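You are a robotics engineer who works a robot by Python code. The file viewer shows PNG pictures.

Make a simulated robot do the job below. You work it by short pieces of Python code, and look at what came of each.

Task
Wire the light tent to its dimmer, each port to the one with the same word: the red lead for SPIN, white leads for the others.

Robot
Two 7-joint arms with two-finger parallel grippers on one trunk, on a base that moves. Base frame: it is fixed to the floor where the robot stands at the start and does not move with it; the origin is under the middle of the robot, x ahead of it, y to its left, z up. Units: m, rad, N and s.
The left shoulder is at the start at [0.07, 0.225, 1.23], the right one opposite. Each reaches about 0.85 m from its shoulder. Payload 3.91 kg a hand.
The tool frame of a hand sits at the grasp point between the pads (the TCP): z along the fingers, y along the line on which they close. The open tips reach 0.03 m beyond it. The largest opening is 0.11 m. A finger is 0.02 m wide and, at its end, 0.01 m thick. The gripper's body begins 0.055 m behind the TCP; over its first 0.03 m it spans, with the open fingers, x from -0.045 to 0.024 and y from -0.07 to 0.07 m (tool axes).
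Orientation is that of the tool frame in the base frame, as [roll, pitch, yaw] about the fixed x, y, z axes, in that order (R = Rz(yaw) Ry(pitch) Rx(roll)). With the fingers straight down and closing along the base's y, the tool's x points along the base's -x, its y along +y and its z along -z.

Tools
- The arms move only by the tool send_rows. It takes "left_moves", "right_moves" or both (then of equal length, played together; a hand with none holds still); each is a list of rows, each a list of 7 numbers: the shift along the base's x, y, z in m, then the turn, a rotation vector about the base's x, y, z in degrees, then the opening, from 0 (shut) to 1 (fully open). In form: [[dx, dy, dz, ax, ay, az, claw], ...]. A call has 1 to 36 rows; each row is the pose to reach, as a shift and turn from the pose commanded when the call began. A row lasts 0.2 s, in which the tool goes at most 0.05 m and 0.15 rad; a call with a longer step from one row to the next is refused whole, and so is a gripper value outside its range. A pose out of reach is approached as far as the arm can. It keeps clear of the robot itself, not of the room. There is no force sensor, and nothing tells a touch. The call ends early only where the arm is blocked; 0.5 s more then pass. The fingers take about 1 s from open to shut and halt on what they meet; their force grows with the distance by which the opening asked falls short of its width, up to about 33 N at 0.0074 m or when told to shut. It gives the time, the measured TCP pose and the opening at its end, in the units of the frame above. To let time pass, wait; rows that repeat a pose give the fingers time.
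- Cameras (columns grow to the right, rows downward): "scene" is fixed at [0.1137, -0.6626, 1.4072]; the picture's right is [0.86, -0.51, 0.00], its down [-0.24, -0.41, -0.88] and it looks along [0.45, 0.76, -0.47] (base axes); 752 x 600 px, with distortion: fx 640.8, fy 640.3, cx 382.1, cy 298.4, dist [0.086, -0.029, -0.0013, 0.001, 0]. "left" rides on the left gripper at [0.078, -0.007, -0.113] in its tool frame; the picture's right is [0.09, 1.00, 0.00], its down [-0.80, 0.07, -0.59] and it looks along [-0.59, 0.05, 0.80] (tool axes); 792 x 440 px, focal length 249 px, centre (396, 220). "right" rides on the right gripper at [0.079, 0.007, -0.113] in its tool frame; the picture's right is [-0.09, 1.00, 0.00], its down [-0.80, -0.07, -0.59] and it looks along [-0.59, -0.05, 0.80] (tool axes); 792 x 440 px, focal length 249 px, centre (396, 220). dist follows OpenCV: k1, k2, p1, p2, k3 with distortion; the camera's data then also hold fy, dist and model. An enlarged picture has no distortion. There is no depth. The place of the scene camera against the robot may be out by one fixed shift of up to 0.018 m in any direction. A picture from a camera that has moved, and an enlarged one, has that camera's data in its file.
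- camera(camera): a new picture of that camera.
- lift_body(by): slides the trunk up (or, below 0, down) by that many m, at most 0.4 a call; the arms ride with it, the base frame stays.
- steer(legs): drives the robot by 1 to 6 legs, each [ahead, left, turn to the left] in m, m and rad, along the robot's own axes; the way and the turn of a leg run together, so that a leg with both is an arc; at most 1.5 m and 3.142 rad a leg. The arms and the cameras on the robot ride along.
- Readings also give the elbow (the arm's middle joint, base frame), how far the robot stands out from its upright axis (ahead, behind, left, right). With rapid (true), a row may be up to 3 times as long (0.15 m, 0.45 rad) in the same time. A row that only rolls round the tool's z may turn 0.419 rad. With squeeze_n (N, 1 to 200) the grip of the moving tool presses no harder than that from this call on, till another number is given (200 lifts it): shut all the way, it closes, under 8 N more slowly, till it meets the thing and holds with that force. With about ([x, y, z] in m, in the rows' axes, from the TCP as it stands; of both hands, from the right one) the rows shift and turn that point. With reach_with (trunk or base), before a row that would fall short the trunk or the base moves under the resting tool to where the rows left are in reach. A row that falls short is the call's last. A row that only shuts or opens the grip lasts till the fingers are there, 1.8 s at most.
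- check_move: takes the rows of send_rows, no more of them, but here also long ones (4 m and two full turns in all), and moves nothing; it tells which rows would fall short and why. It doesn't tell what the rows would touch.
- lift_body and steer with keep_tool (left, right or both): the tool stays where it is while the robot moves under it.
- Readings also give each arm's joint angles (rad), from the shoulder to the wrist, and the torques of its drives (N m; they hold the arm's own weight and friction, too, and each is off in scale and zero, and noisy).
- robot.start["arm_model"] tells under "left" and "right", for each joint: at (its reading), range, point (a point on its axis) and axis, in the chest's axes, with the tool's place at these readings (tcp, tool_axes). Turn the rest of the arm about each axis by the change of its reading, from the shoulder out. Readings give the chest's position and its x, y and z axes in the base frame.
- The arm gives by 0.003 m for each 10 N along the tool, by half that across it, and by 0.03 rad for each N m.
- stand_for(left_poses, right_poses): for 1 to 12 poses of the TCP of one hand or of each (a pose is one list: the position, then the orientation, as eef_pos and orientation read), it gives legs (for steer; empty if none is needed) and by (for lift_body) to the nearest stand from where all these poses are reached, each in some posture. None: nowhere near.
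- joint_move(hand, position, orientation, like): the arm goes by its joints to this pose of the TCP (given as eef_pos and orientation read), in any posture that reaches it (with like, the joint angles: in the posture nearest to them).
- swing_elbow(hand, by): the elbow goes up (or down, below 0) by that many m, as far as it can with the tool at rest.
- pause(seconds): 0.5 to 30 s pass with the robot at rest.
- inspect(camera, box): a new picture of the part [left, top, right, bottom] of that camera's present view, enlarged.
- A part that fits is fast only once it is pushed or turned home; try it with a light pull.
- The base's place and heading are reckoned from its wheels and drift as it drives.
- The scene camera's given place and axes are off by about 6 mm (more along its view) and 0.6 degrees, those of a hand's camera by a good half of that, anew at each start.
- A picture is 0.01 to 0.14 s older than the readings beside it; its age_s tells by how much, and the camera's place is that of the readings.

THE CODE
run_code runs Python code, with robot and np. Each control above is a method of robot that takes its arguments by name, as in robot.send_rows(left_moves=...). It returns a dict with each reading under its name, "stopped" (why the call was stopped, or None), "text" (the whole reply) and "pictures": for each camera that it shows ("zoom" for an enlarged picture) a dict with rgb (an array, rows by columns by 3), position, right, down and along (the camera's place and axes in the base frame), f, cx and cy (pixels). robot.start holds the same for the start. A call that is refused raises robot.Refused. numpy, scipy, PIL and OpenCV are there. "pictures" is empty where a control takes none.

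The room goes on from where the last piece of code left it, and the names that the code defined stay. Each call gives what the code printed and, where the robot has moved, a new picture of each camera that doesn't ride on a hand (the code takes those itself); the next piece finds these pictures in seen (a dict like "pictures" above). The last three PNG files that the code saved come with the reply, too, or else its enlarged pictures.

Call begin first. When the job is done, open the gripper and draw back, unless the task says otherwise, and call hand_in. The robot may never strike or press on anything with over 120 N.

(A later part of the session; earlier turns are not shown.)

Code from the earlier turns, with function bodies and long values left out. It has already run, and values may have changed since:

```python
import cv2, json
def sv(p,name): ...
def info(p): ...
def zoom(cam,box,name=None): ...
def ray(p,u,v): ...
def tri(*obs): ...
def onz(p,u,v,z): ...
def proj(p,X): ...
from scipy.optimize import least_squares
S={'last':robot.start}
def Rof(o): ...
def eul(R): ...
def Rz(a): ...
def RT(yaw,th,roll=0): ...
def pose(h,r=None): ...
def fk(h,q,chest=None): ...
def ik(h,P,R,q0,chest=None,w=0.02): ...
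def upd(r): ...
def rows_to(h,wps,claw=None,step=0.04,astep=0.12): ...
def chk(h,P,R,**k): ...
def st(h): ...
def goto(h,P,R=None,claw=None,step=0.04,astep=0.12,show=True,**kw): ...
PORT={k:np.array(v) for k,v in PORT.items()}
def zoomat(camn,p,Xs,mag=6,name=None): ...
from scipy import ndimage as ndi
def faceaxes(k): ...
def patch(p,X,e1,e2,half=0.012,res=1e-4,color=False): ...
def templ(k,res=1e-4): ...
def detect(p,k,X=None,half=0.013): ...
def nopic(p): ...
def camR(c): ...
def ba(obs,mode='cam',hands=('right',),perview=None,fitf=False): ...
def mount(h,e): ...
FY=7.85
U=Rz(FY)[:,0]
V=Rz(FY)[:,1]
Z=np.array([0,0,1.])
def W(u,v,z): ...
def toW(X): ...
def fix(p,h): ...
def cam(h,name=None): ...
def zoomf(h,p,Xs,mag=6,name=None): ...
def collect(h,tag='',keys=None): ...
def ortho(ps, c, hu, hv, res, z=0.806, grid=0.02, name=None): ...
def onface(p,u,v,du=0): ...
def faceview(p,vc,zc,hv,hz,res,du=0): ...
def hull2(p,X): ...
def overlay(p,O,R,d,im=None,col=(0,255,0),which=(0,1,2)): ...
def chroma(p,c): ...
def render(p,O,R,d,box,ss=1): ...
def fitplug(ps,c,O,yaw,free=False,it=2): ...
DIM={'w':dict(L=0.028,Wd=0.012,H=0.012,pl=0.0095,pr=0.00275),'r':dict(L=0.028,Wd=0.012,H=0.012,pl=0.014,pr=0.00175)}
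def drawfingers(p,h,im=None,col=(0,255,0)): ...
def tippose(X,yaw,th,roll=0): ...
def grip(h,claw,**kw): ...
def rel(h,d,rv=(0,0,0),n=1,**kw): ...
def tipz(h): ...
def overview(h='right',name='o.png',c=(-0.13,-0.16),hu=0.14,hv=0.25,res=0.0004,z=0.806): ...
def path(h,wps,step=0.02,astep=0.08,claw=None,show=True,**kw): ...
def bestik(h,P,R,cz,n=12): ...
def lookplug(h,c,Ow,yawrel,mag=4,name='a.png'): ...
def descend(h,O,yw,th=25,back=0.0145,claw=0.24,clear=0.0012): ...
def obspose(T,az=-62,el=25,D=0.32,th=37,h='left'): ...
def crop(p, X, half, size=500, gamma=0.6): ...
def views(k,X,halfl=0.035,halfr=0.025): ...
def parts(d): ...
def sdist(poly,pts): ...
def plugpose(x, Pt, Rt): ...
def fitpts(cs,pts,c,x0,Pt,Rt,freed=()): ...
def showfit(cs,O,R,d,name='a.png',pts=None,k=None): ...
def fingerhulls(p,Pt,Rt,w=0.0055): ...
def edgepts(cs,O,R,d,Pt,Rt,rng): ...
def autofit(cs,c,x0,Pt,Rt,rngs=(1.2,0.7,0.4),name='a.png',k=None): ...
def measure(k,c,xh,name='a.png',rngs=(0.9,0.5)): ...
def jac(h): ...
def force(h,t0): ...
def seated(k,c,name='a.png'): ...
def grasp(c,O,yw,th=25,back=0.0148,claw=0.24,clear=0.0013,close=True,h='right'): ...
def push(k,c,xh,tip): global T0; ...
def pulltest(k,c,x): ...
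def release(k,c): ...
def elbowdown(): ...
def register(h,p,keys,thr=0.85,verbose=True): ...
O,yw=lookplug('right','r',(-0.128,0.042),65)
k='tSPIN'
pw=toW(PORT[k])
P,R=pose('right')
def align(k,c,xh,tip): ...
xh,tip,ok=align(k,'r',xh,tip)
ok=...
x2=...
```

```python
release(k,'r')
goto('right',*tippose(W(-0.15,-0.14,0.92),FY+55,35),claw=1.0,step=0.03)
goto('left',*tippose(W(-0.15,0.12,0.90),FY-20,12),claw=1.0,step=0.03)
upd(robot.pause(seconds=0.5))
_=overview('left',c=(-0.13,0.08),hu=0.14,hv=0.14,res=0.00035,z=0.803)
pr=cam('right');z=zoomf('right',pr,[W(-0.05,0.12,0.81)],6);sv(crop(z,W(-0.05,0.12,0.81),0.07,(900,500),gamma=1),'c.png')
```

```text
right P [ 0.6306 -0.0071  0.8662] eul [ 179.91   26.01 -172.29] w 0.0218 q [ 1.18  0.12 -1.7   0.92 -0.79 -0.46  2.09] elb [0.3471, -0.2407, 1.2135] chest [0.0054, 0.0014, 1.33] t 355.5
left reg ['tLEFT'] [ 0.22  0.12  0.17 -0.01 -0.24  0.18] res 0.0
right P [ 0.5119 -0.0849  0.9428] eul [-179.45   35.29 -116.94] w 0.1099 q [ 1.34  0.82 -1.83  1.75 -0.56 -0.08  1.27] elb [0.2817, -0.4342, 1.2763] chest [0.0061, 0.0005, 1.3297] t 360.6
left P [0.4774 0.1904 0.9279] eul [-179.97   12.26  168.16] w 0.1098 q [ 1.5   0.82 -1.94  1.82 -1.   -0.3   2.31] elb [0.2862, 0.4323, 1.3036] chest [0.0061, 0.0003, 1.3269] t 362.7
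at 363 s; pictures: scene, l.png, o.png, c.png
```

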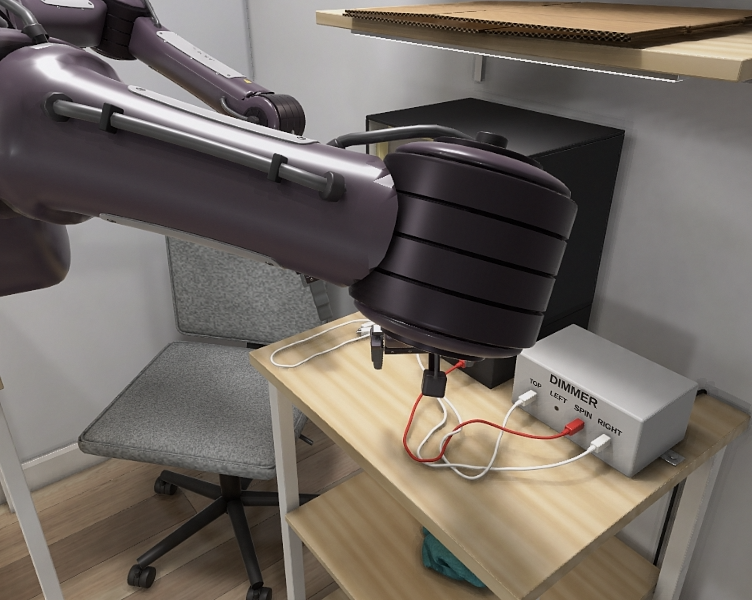

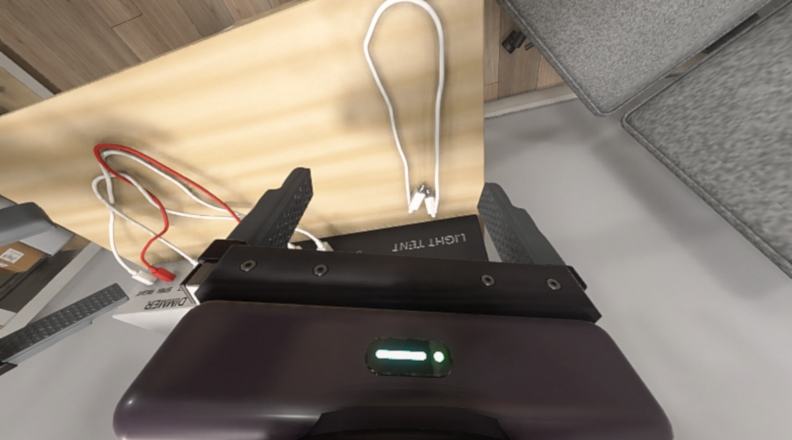

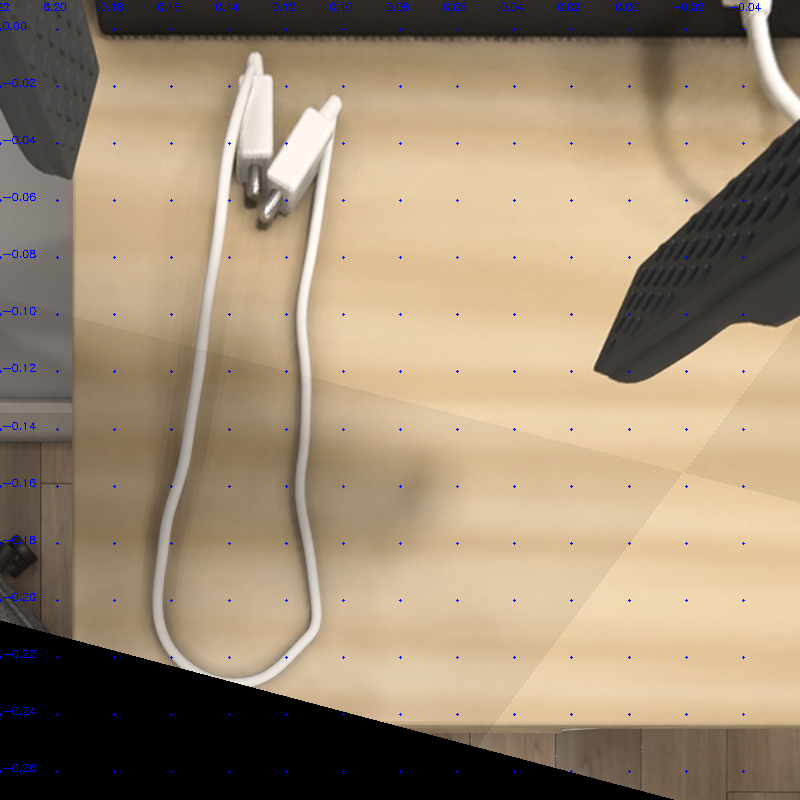

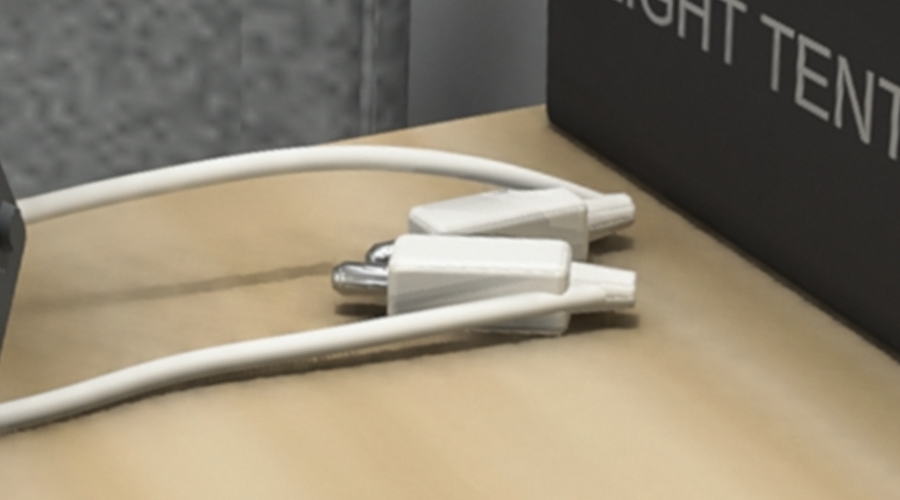

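```python
goto('left',*tippose(W(-0.225,0.137,0.85),FY-88,6),claw=0.22,step=0.03);upd(robot.pause(seconds=0.5))
pl=cam('left');zl=zoomf('left',pl,[W(-0.225,0.137,0.803)],2.5)
ortho([pl,zl],(-0.21,0.137),0.05,0.06,0.0002,z=0.803,grid=0.01,name='o.png')
```

```text
left P [0.4046 0.1969 0.8828] eul [-179.85    6.07   99.58] w 0.024 q [ 1.51  0.83 -2.14  1.85 -0.88 -0.16  1.13] elb [0.2844, 0.4345, 1.3046] chest [0.0052, 0.0003, 1.3278] t 365.6
at 366 s; pictures: scene, o.png
```

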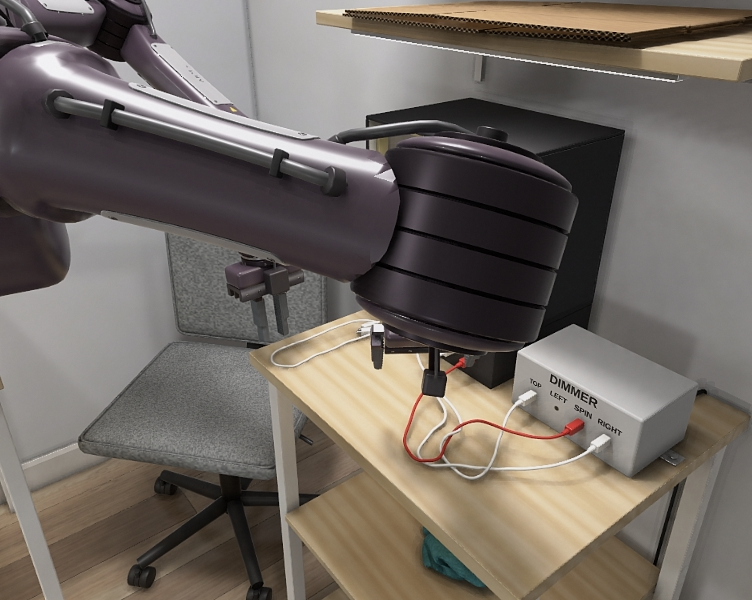

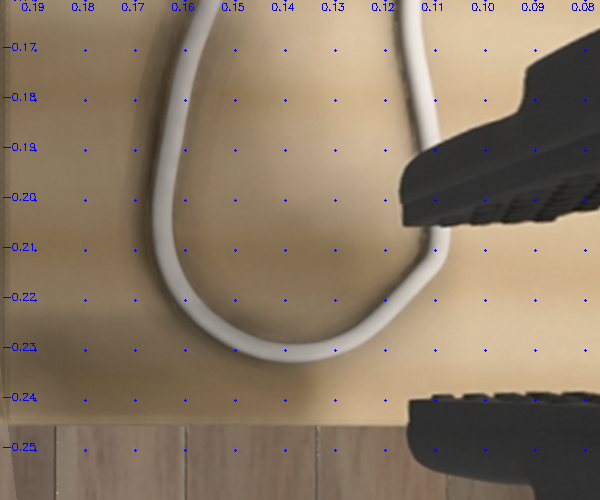

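```python
goto('left',*tippose(W(-0.23,0.139,0.815),FY-90,4),claw=0.17,step=0.015,show=False)
goto('left',*tippose(W(-0.23,0.139,0.8055),FY-90,4),step=0.005,show=False)
goto('left',*tippose(W(-0.23,0.139,0.8024),FY-90,4),step=0.004,show=False);print(tipz('left'))
grip('left',0.0);upd(robot.pause(seconds=0.5));st('left')
if S['last']['left_gripper_width']>0.002:
    path('left',[tippose(W(-0.25,0.13,0.84),FY-90,4),tippose(W(-0.29,0.10,0.89),FY-85,4)],step=0.012)
pr=cam('right','r.png');z=zoomf('right',pr,[W(-0.12,0.12,0.82)],4);sv(crop(z,W(-0.12,0.12,0.82),0.1,(900,500),gamma=1),'c.png')
```

```text
0.8015397766238407
left P [0.4004 0.1987 0.8325] eul [179.91   3.95  98.09] w 0.0032 q [ 1.4   0.75 -2.16  1.74 -0.82 -0.21  1.07] elb [0.2944, 0.4191, 1.2774] chest [0.0046, -0.0002, 1.3278] t 370.7
left P [0.3456 0.1514 0.9206] eul [-179.62    3.9   102.67] w 0.0032 q [ 1.51  0.78 -2.06  2.09 -1.04 -0.28  1.45] elb [0.2917, 0.4233, 1.3065] chest [0.0065, -0.0002, 1.3309] t 373.1
at 373 s; pictures: scene, r.png, c.png
```

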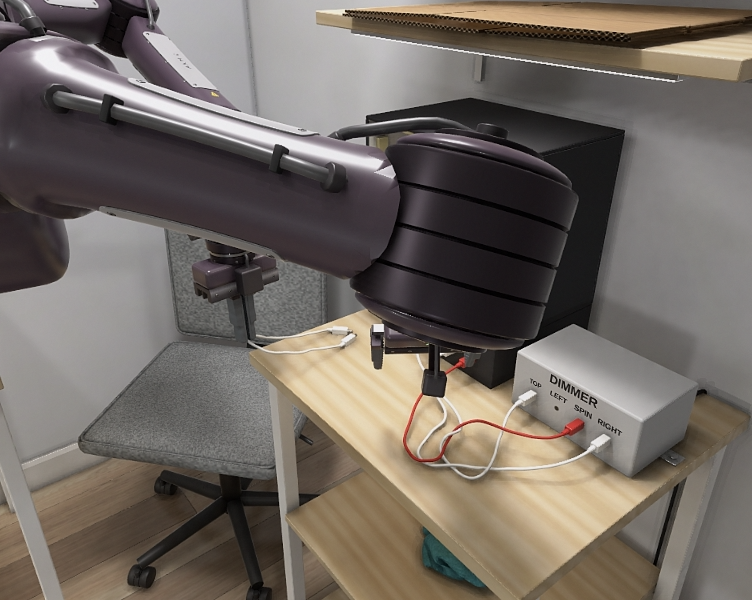

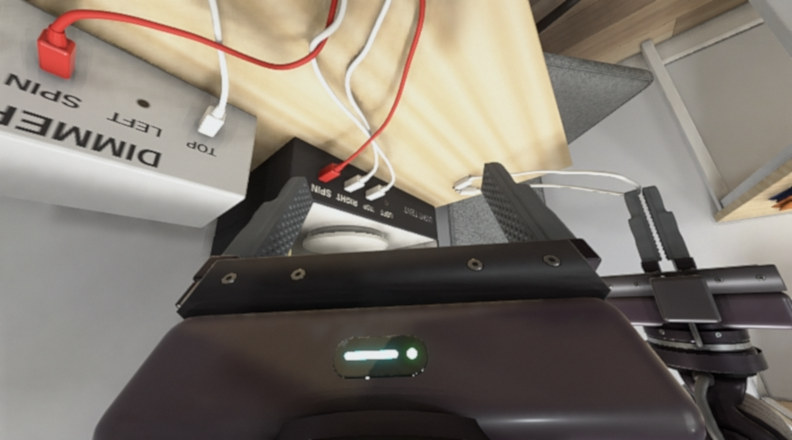

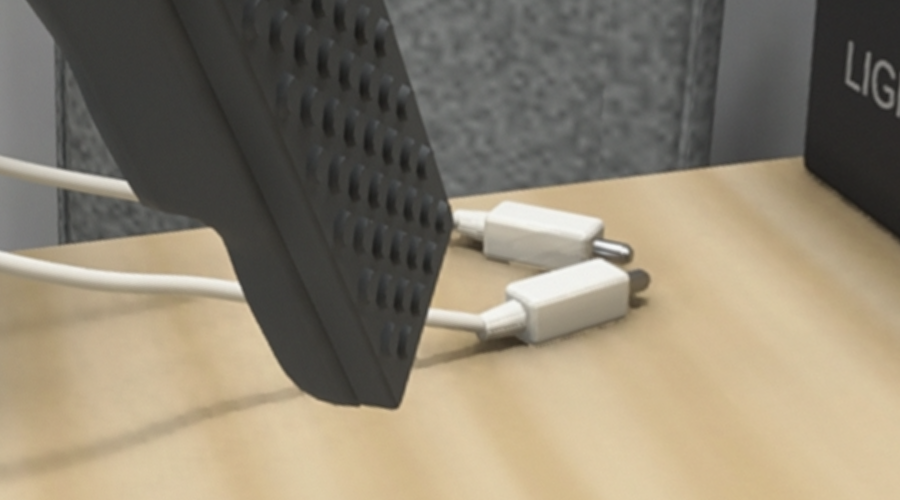

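```python
goto('right',*tippose(W(-0.13,-0.36,0.95),FY+60,35),step=0.03,show=False)
wp=[tippose(W(-0.285,0.01,0.87),FY-62,5),tippose(W(-0.25,-0.07,0.845),FY-40,6),tippose(W(-0.235,-0.105,0.83),FY-33,6)]
print(robot.check_move(left_moves=rows_to('left',wp,None,0.012,0.06))['text'])
path('left',wp,step=0.012,astep=0.06)
z=zoom('scene',[250,300,520,500],'b.png')
pr=cam('right','r.png');z=zoomf('right',pr,[W(-0.14,0.0,0.81)],3.5);sv(crop(z,W(-0.14,0.0,0.81),0.15,(900,500),gamma=1),'c.png')
```

```text
every row is in reach
left P [ 0.4283 -0.0453  0.8584] eul [179.62   5.84 154.87] w 0.0034 q [ 1.23  0.08 -1.85  1.35 -1.13 -0.35  2.38] elb [0.3518, 0.2299, 1.2269] chest [0.0065, -0.0038, 1.3325] t 380.7
at 381 s; pictures: scene, b.png, r.png, c.png
```

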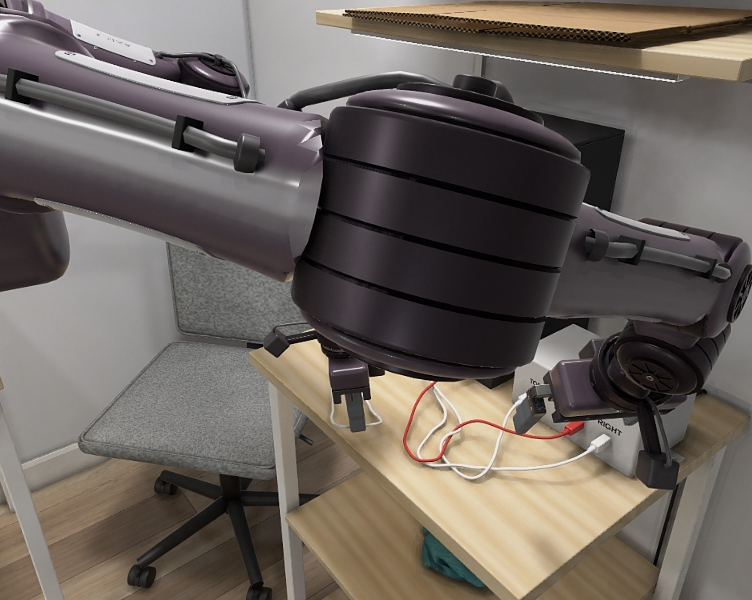

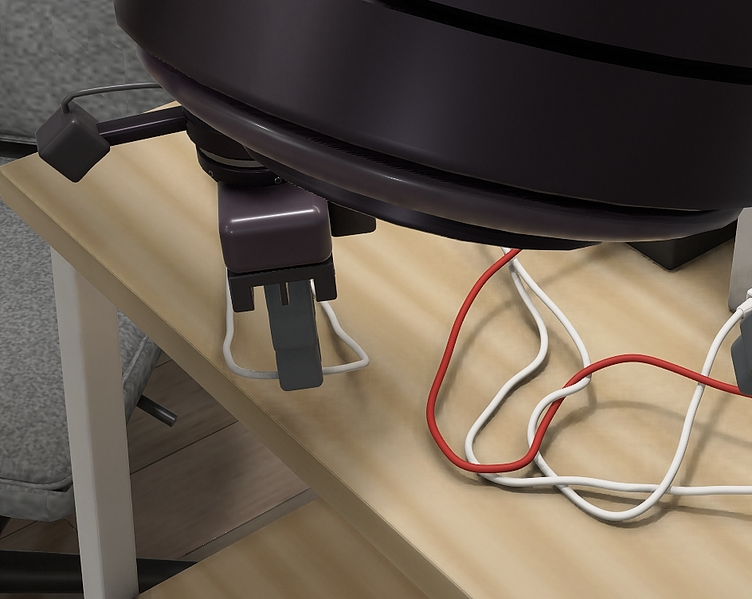

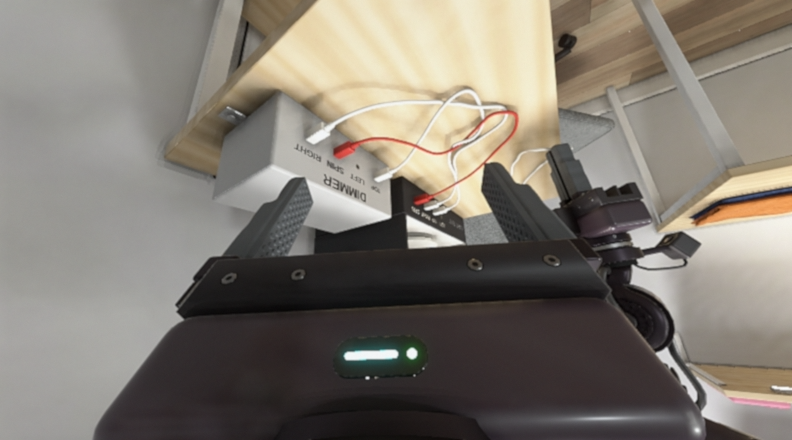

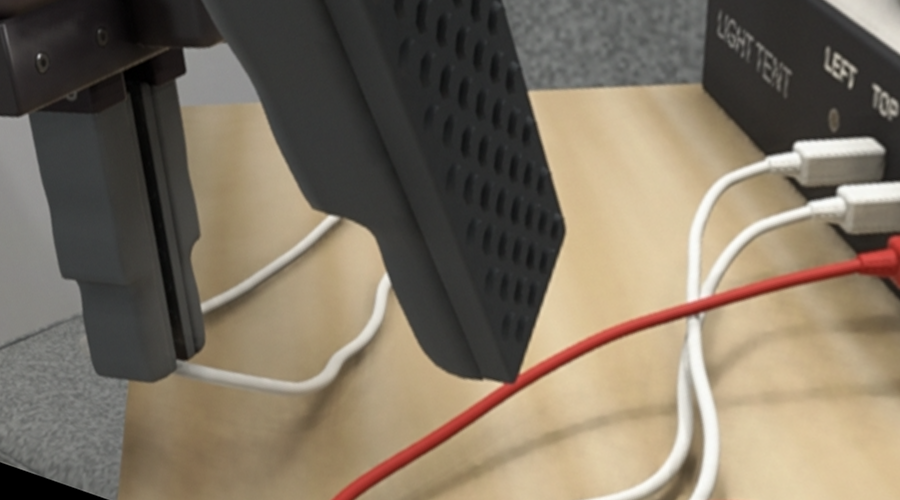

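```python
goto('right',*tippose(W(-0.10,-0.33,0.95),FY+25,25),step=0.03,show=False)
path('left',[tippose(W(-0.225,-0.12,0.815),FY-30,6),tippose(W(-0.223,-0.125,0.805),FY-30,6)],step=0.006)
grip('left',0.16)
path('left',[tippose(W(-0.223,-0.125,0.89),FY-30,10)],step=0.02)
path('left',[tippose(W(-0.19,0.05,0.94),FY-45,20),tippose(W(-0.17,0.26,0.97),FY-55,30)],step=0.04)
goto('right',W(-0.17,-0.10,0.96),RT(FY+30,5),claw=1.0)
_=overview(c=(-0.13,-0.09),hu=0.15)
```

```text
left P [ 0.4415 -0.0656  0.8353] eul [-179.97    6.36  157.74] w 0.0034 q [ 1.17 -0.   -1.86  1.18 -1.07 -0.34  2.34] elb [0.3448, 0.205, 1.2129] chest [0.0058, -0.003, 1.3344] t 383.9
left P [ 0.44   -0.0623  0.9193] eul [-179.85   10.03  158.02] w 0.0173 q [ 1.31  0.09 -1.76  1.46 -1.22 -0.39  2.51] elb [0.3598, 0.235, 1.2486] chest [0.005, -0.003, 1.3335] t 387.0
left P [0.434  0.3357 0.9955] eul [-179.74   30.02  132.93] w 0.0173 q [ 1.41  1.57 -1.79  1.99 -0.74  0.07  1.12] elb [0.0885, 0.5243, 1.3261] chest [0.0039, 0.0005, 1.3354] t 390.4
right P [ 0.4931 -0.0336  0.9598] eul [ 179.85    4.7  -141.86] w 0.1099 q [ 1.43  0.33 -1.74  1.48 -1.26 -0.16  2.04] elb [0.3587, -0.3013, 1.2927] chest [0.0056, 0.002, 1.3376] t 393.0
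at 393 s; pictures: scene, r.png, o.png
```

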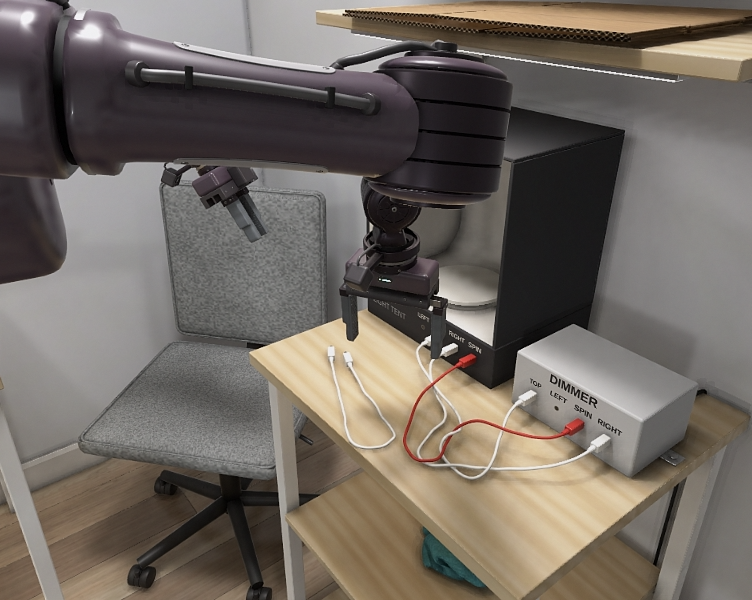

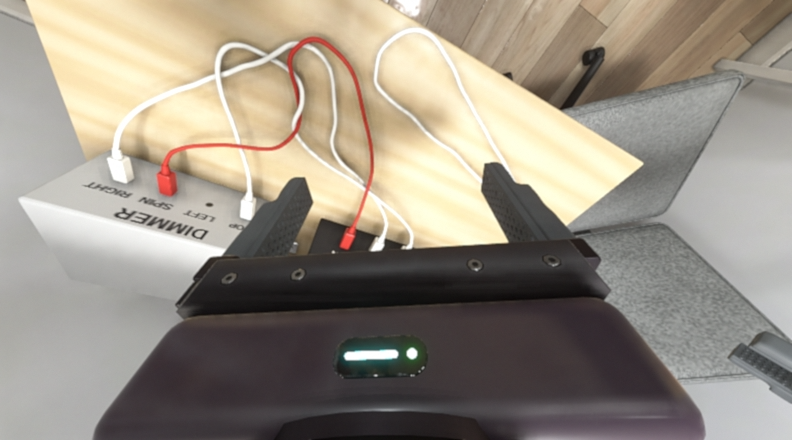

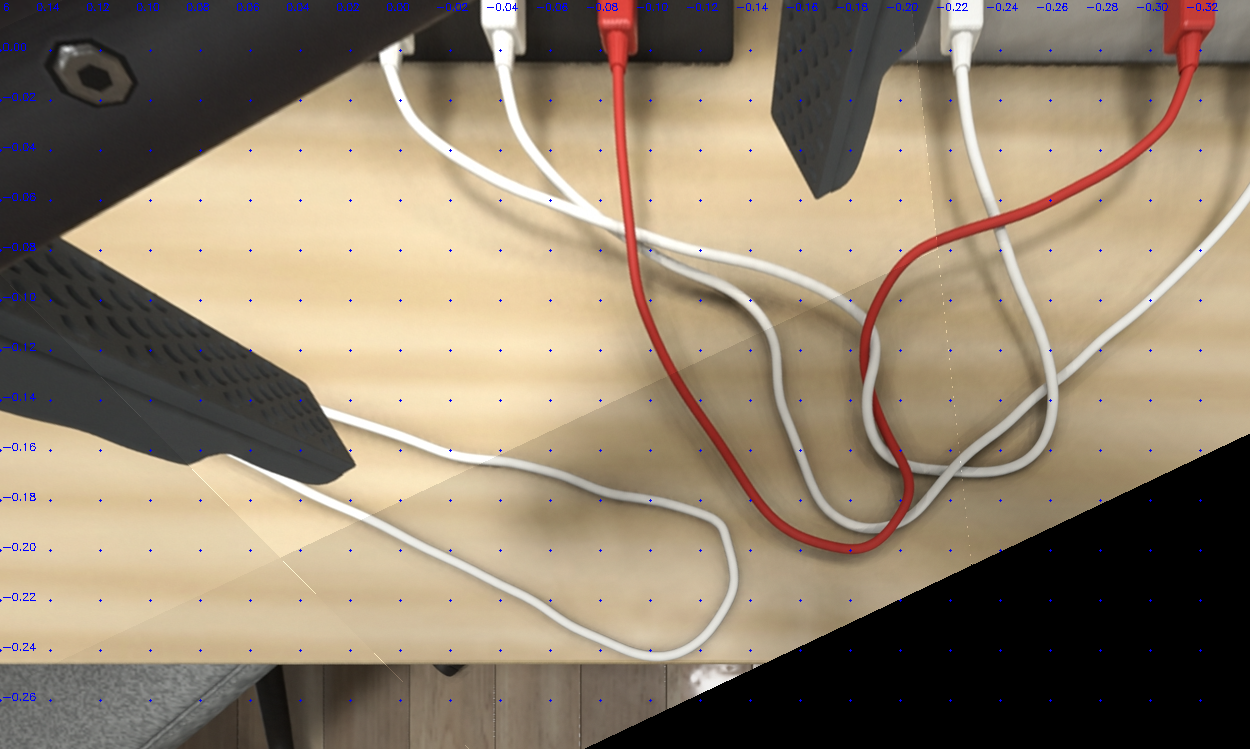

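```python
goto('right',*tippose(W(-0.145,0.06,0.87),FY+65,22),claw=0.45,step=0.03);upd(robot.pause(seconds=0.5))
p=cam('right','r.png');z=zoomf('right',p,[W(-0.135,0.085,0.807)],3.5,'a.png')
ortho([p,z],(-0.135,0.08),0.05,0.07,0.0002,z=0.807,grid=0.01,name='o.png')
```

```text
right P [0.4938 0.119  0.8993] eul [-179.79   21.83 -107.31] w 0.0494 q [ 1.31  0.06 -1.87  1.23 -0.81 -0.1   1.44] elb [0.3595, -0.2252, 1.2511] chest [0.005, 0.002, 1.335] t 394.8
at 395 s; pictures: scene, r.png, a.png, o.png
```

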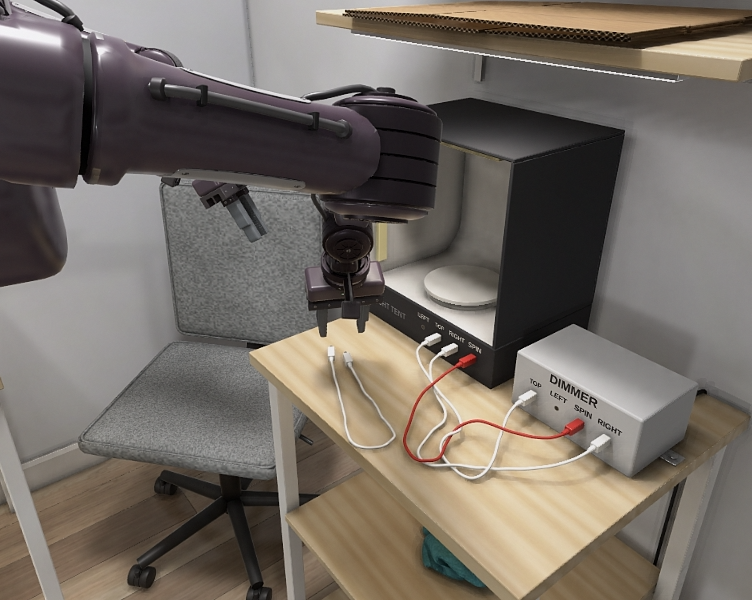

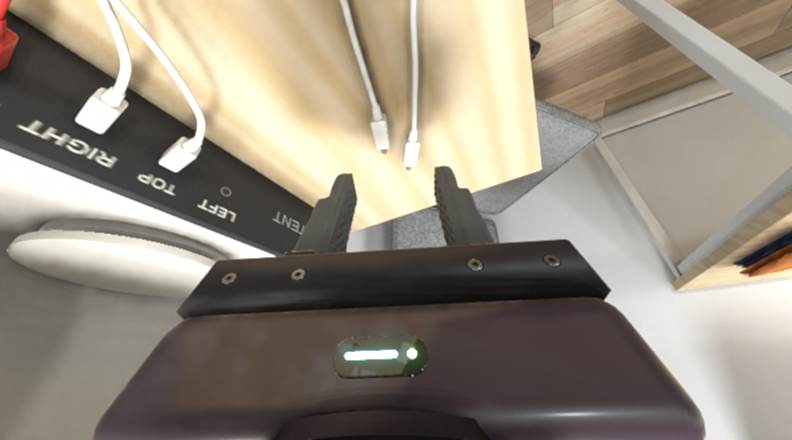

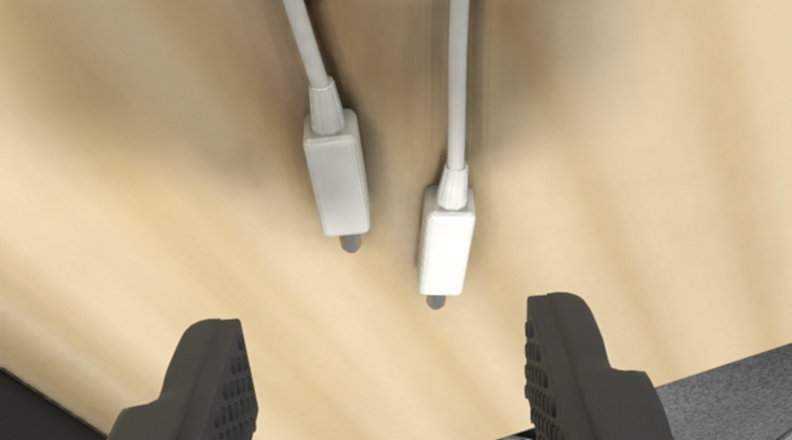

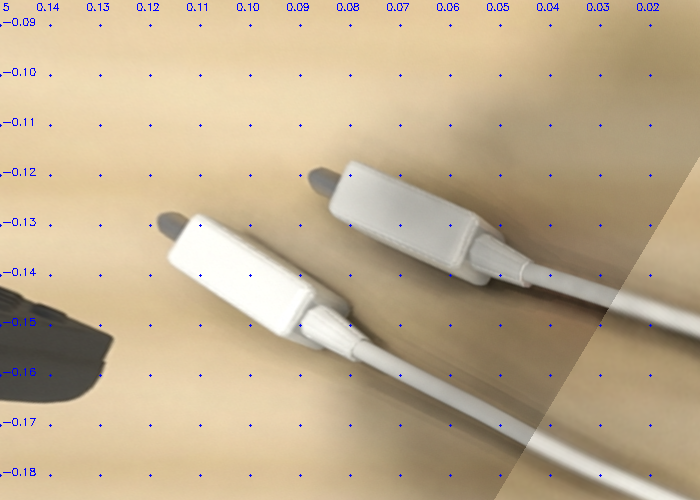

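```python
O,yw=lookplug('right','w',(-0.125,0.078),66,name='c.png')
grasp('w',O,yw,th=25,back=0.0135,clear=0.0006,claw=0.19)
```

```text
plug [-0.1245  0.0783  0.8069] yawrel 65.8 err 0.172
refit [-0.1246  0.0772  0.8069] 65.8 0.2
tipz 0.8004
right P [0.5063 0.1225 0.8319] eul [-179.91   25.04 -106.34] w 0.0108 q [ 1.17 -0.01 -1.92  0.98 -0.65 -0.04  1.27] elb [0.3422, -0.2026, 1.2126] chest [0.0041, 0.0027, 1.3341] t 400.4
at 400 s; pictures: scene, c.png, a.png
```

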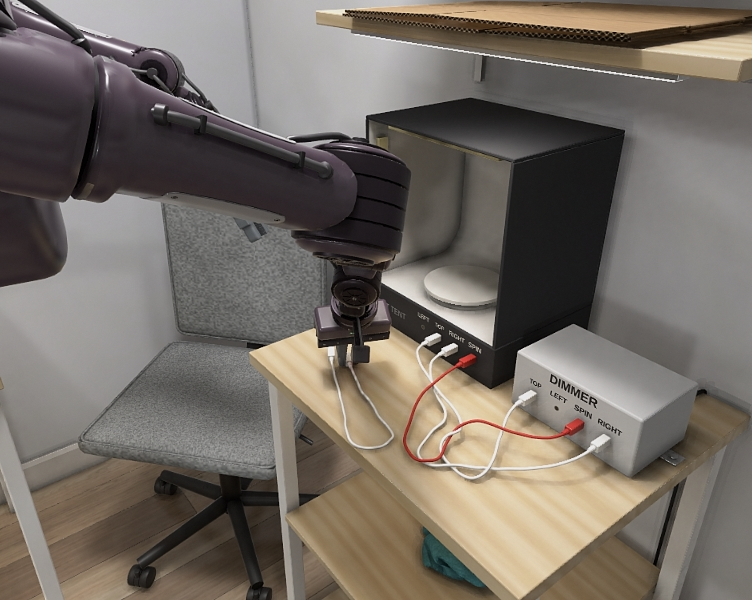

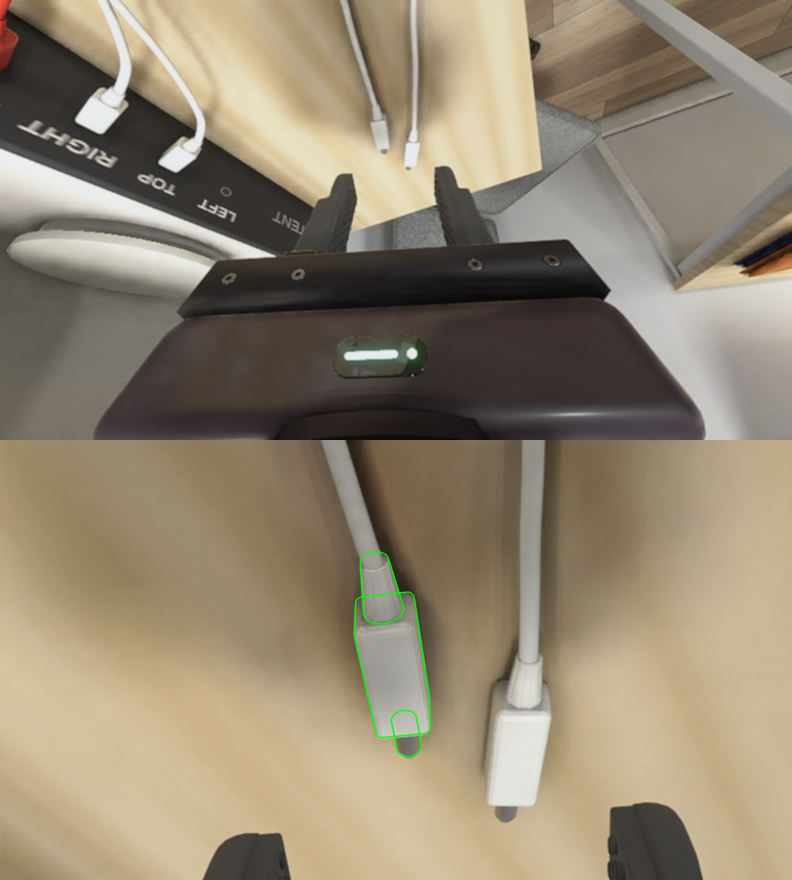

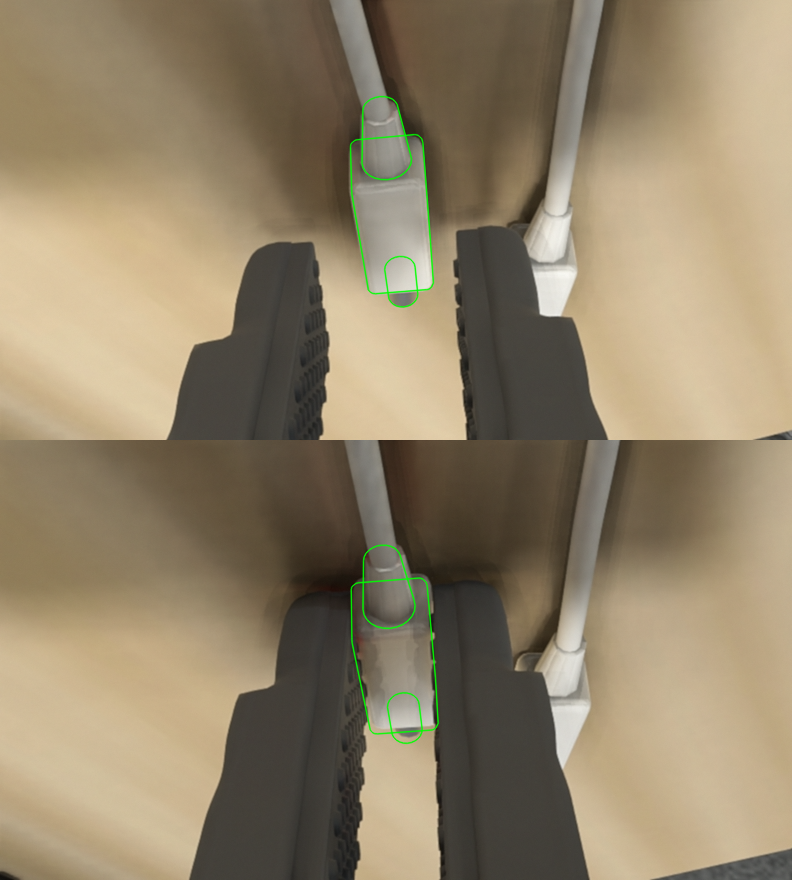

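```python
k='dLEFT';pw=toW(PORT[k])
P,R=pose('right')
path('right',[(P+[0,0,0.025],R),tippose(W(-0.09,0.02,0.885),FY+40,25),tippose(W(-0.062,-0.07,0.92),FY+12,25),tippose(W(-0.058,-0.16,0.92),FY,25)],step=0.013)
z=zoom('scene',[250,300,620,520],'c.png')
path('right',[tippose(W(-0.052,-0.24,0.89),FY,25),tippose(W(-0.045,pw[1],0.865),FY,25),tippose(W(-0.043,pw[1],0.844),FY,25)],step=0.01)
print(S['last']['right_joint torques'])
goto('left',*obspose(PORT['tRIGHT']-0.03*U+0.02*Z,th=45),claw=0.5,show=False)
goto('left',*obspose(PORT[k]-0.02*U,th=45),claw=0.5,step=0.03)
upd(robot.pause(seconds=0.5))
xh,tip,ax=measure(k,'w',np.array([15,-0.3,0.5,0,0,-0.3]),'b.png',rngs=(2,1.2,0.7,0.4))
pl=cam('left','l.png')
```

```text
right P [ 0.6    -0.0798  0.9474] eul [-179.91   25.15 -172.4 ] w 0.0108 q [ 1.29  0.45 -1.62  1.38 -1.   -0.51  2.23] elb [0.3382, -0.3404, 1.2561] chest [0.0061, 0.0025, 1.3336] t 405.6
right P [ 0.6286 -0.1675  0.8716] eul [-179.79   25.1  -171.94] w 0.0108 q [ 1.2   0.54 -1.71  1.18 -0.73 -0.36  1.95] elb [0.317, -0.3595, 1.2362] chest [0.0057, 0.0013, 1.3348] t 409.5
[16.38, 1.75, 6.49, 1.67, 0.73, -0.27, -0.16]
left P [ 0.5799 -0.0362  0.9504] eul [-179.68   44.92  126.05] w 0.0553 q [ 1.27  0.48 -1.79  1.47 -0.38 -0.18  1.43] elb [0.3285, 0.3435, 1.2485] chest [0.0063, -0.0007, 1.332] t 413.9
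left reg ['dLEFT'] [ 0.52  0.74 -0.5   0.84  0.1   1.02] res 0.0
right reg ['tLEFT'] [-0.34  0.32  0.49  0.7  -0.12  0.56] res 0.0
inhand [15.36 -0.62  0.96 -0.06  1.34 -1.31] n 100 med res 0.068
tip-port mm (u,v,z) [-18.46  -0.25   5.38] axis yaw,pitch up [-1.25 -1.28]
tq [16.79, 2.23, 6.74, 1.47, 0.74, -0.18, -0.22]
at 414 s; pictures: scene, c.png, b.png, l.png
```

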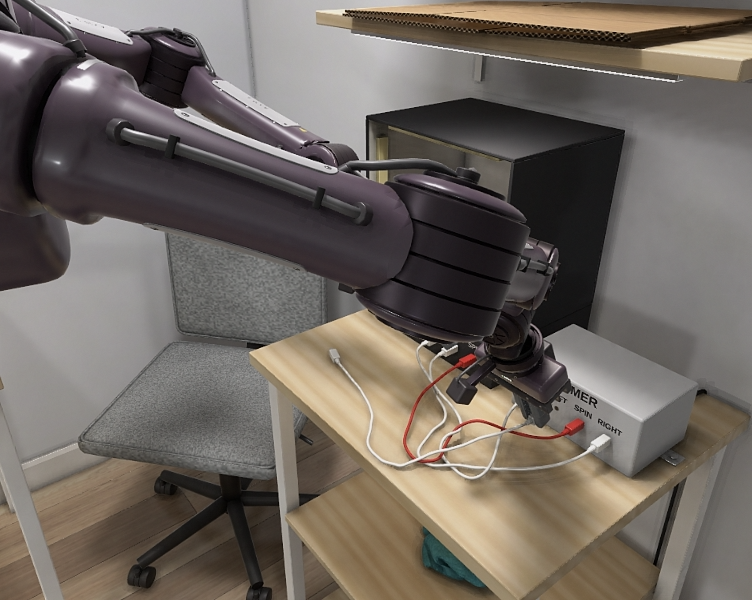

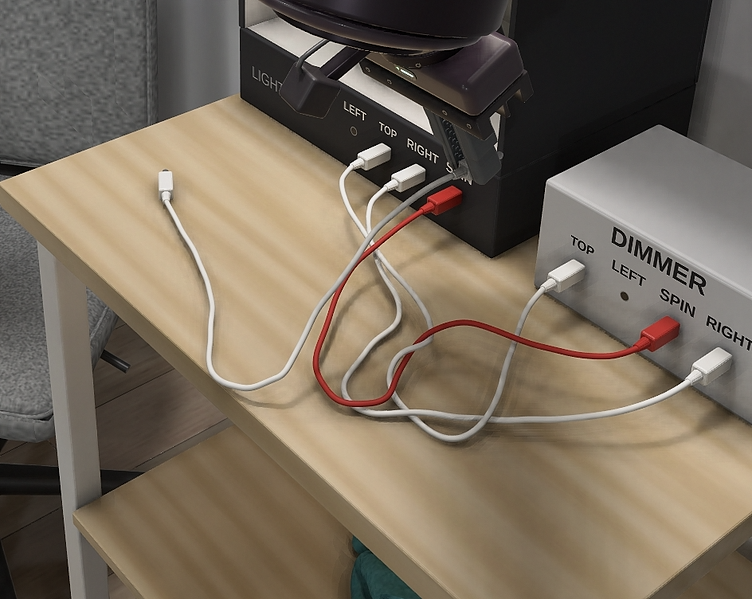

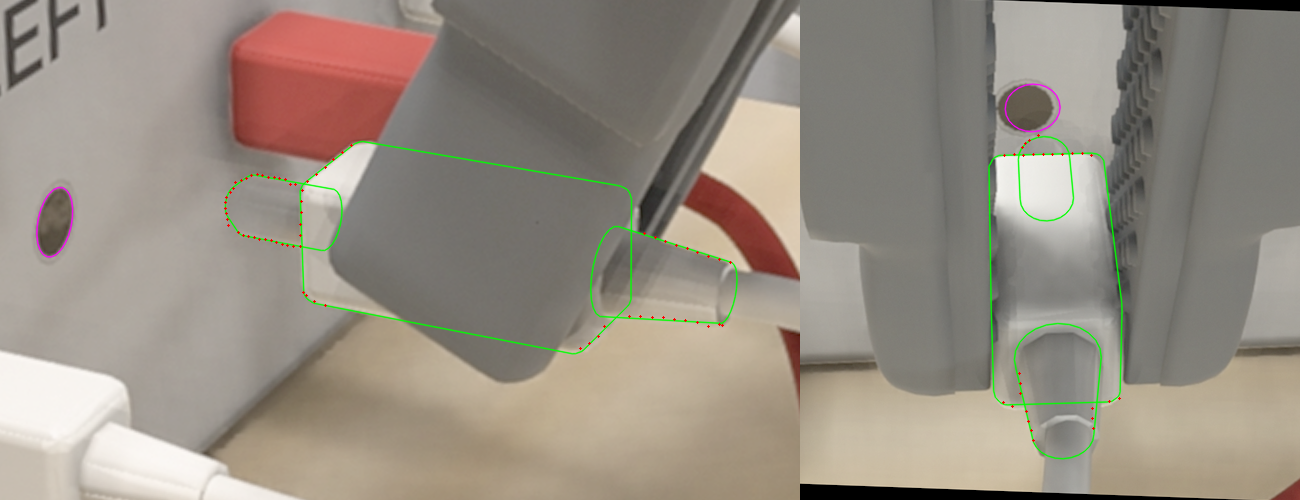

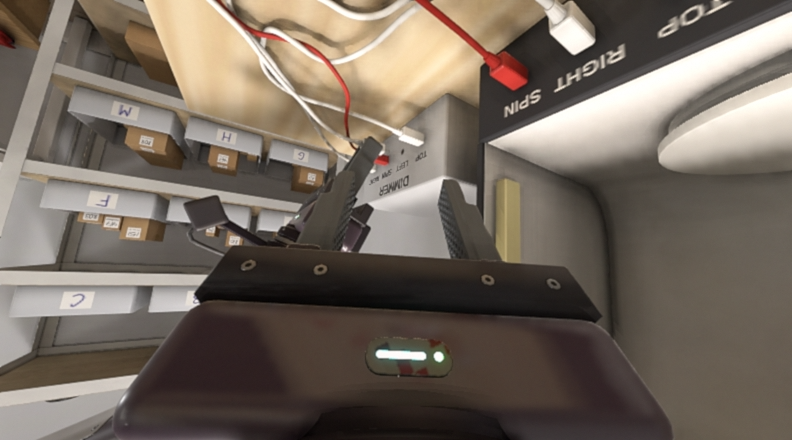

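```python
def rimfix(p,k,c,x,Pt,Rt,ci):
    r0=0.00225 if 'SPIN' in k else 0.00325
    O,R=plugpose(np.array(x[:6],float),Pt,Rt)
    occ=[hull2(p,O+X@R.T) for X in parts(DIM[c])]+[H for H,s in fingerhulls(p,Pt,Rt)]
    g=cv2.GaussianBlur(p['rgb'].astype(np.float32).mean(2),(0,0),1.2);sc=p['f']/np.linalg.norm(PORT[k]-p['position'])/1000
    cen=np.zeros(2);H_,W_=g.shape;n=0
    for rng in (0.0014,0.0006):
        pts=[]
        for a in np.linspace(0,2*np.pi,49)[:-1]:
            e=np.array([np.cos(a),np.sin(a)]);rs_=r0+np.arange(-rng,rng,5e-5);q=cen+rs_[:,None]*e
            uv=proj(p,PORT[k]+q[:,:1]*V+q[:,1:]*Z)
            if uv.min()<3 or uv[:,0].max()>W_-3 or uv[:,1].max()>H_-3: continue
            v=ndi.map_coordinates(g,[uv[:,1]-0.5,uv[:,0]-0.5],order=1);d=np.gradient(v);j=d.argmax()
            if j in(0,len(d)-1) or d[j]<1.0: continue
            if min(sdist(H,uv[j:j+1])[0] for H in occ)<0.5*sc: continue
            pts.append(q[j])
        if len(pts)<14: return p,None
        pts=np.array(pts);s=least_squares(lambda y:np.r_[(np.linalg.norm(pts-y[:2]/1000,axis=1)-r0)*1000-y[2],y[2]*3],np.r_[cen*1000,0],loss='cauchy',f_scale=0.08)
        cen=s.x[:2]/1000;n=len(pts)
    q=dict(p);q['position']=p['position']-(cen[0]*V+cen[1]*Z)
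    return q,(cen*1000).round(2).tolist()+[n]
def measure(k,c,xh,name='a.png',rngs=(0.9,0.5)):
    P,R=pose('right');tc=P+0.03*R[:,2]
    cl,cr,Pt,Rt=views(k,tc+0.008*U)
    tipu=toW(plugpose(np.array(xh[:6],float),Pt,Rt)[0])[0]+DIM[c]['pl']
    if tipu<0.001:
        cr2,a=rimfix(cr,k,c,xh,Pt,Rt,1);Pt=Pt+cr2['position']-cr['position'];cr=cr2
        cl,b=rimfix(cl,k,c,xh,Pt,Rt,0);print('rim right',a,'left',b)
    x,tip,ax=autofit([cl,cr],c,xh,Pt,Rt,rngs=rngs,k=k,name=name)
    return x,tip,ax
xh,tip,ax=measure(k,'w',xh,'c.png')
xh,tip,ok=align(k,'w',xh,tip)
print('aligned',ok)
```

```text
left reg ['dLEFT'] [ 0.52  0.74 -0.5   0.84  0.1   1.02] res 0.0
right reg ['tLEFT'] [-0.34  0.32  0.49  0.7  -0.12  0.56] res 0.0
rim right [0.86, 0.02, 48] left [0.01, 0.02, 48]
inhand [15.7  -0.35  0.67 -0.06  1.25 -0.96] n 112 med res 0.079
tip-port mm (u,v,z) [-18.12  -0.78   5.08] axis yaw,pitch up [-0.89 -1.19]
left reg ['dLEFT'] [ 0.56  0.72 -0.41  0.75  0.01  1.05] res 0.0
right reg [] [0. 0. 0. 0. 0. 0.] res None
rim right [-0.02, 0.16, 30] left [-0.02, -0.04, 41]
inhand [15.7  -0.24  0.72  0.01  0.16 -0.06] n 107 med res 0.09
tip-port mm (u,v,z) [-2.73  1.15 -0.  ] axis yaw,pitch up [ 0.11 -0.06]
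left reg ['dLEFT'] [ 0.57  0.72 -0.41  0.75  0.01  1.06] res 0.0
right reg [] [0. 0. 0. 0. 0. 0.] res None
rim right [-0.1, 0.25, 28] left [-0.06, -0.06, 38]
inhand [15.71 -0.27  0.7   0.    0.16 -0.15] n 106 med res 0.083
tip-port mm (u,v,z) [-2.56  1.48 -0.02] axis yaw,pitch up [-0.03 -0.06]
left reg ['dLEFT'] [ 0.58  0.74 -0.43  0.78  0.02  1.08] res 0.0
right reg [] [0. 0. 0. 0. 0. 0.] res None
rim right [1.31, -0.31, 25] left [-0.11, -0.08, 37]
inhand [15.37 -0.21  0.9  -0.01  0.28 -0.05] n 104 med res 0.081
tip-port mm (u,v,z) [-2.05 -0.27  0.72] axis yaw,pitch up [ 0.07 -0.18]
left reg kept
right reg [] [0. 0. 0. 0. 0. 0.] res None
rim right None left [-0.09, -0.08, 20]
inhand [15.37 -0.16  0.91  0.02  0.36  0.04] n 86 med res 0.119
tip-port mm (u,v,z) [-0.72  2.04  1.31] axis yaw,pitch up [ 0.15 -0.27]
left reg ['dLEFT'] [ 0.4   0.65 -0.53  0.82  0.18  0.85] res 0.0
right reg [] [0. 0. 0. 0. 0. 0.] res None
rim right [0.63, 1.01, 32] left [-0.12, -0.06, 42]
inhand [15.17 -0.21  1.03  0.14  0.2  -0.13] n 95 med res 0.075
tip-port mm (u,v,z) [-2.15 -0.71 -1.2 ] axis yaw,pitch up [ 0.13 -0.16]
left reg ['dLEFT'] [ 0.38  0.57 -0.42  0.69  0.11  0.78] res 0.0
right reg [] [0. 0. 0. 0. 0. 0.] res None
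rim right None left [-0.07, -0.07, 39]
inhand [15.47 -0.23  0.84  0.14  0.74 -0.08] n 64 med res 0.079
tip-port mm (u,v,z) [-2.25  0.91 -1.  ] axis yaw,pitch up [ 0.17 -0.76]
left reg ['dLEFT'] [ 0.37  0.65 -0.58  0.87  0.23  0.82] res 0.0
right reg [] [0. 0. 0. 0. 0. 0.] res None
rim right None left [-0.01, -0.08, 37]
inhand [15.15 -0.2   1.06  0.14  0.94 -0.02] n 77 med res 0.122
tip-port mm (u,v,z) [-1.98 -0.65  2.08] axis yaw,pitch up [ 0.23 -0.96]
left reg ['dLEFT'] [ 0.44  0.68 -0.53  0.84  0.16  0.92] res 0.0
right reg [] [0. 0. 0. 0. 0. 0.] res None
rim right [1.11, -0.15, 28] left [-0.11, -0.08, 39]
inhand [15.65 -0.24  0.76 -0.05  0.34 -0.06] n 104 med res 0.088
tip-port mm (u,v,z) [-1.28 -0.64 -0.53] axis yaw,pitch up [ 0.11 -0.3 ]
aligned False
at 425 s; pictures: scene, c.png, b.png
```

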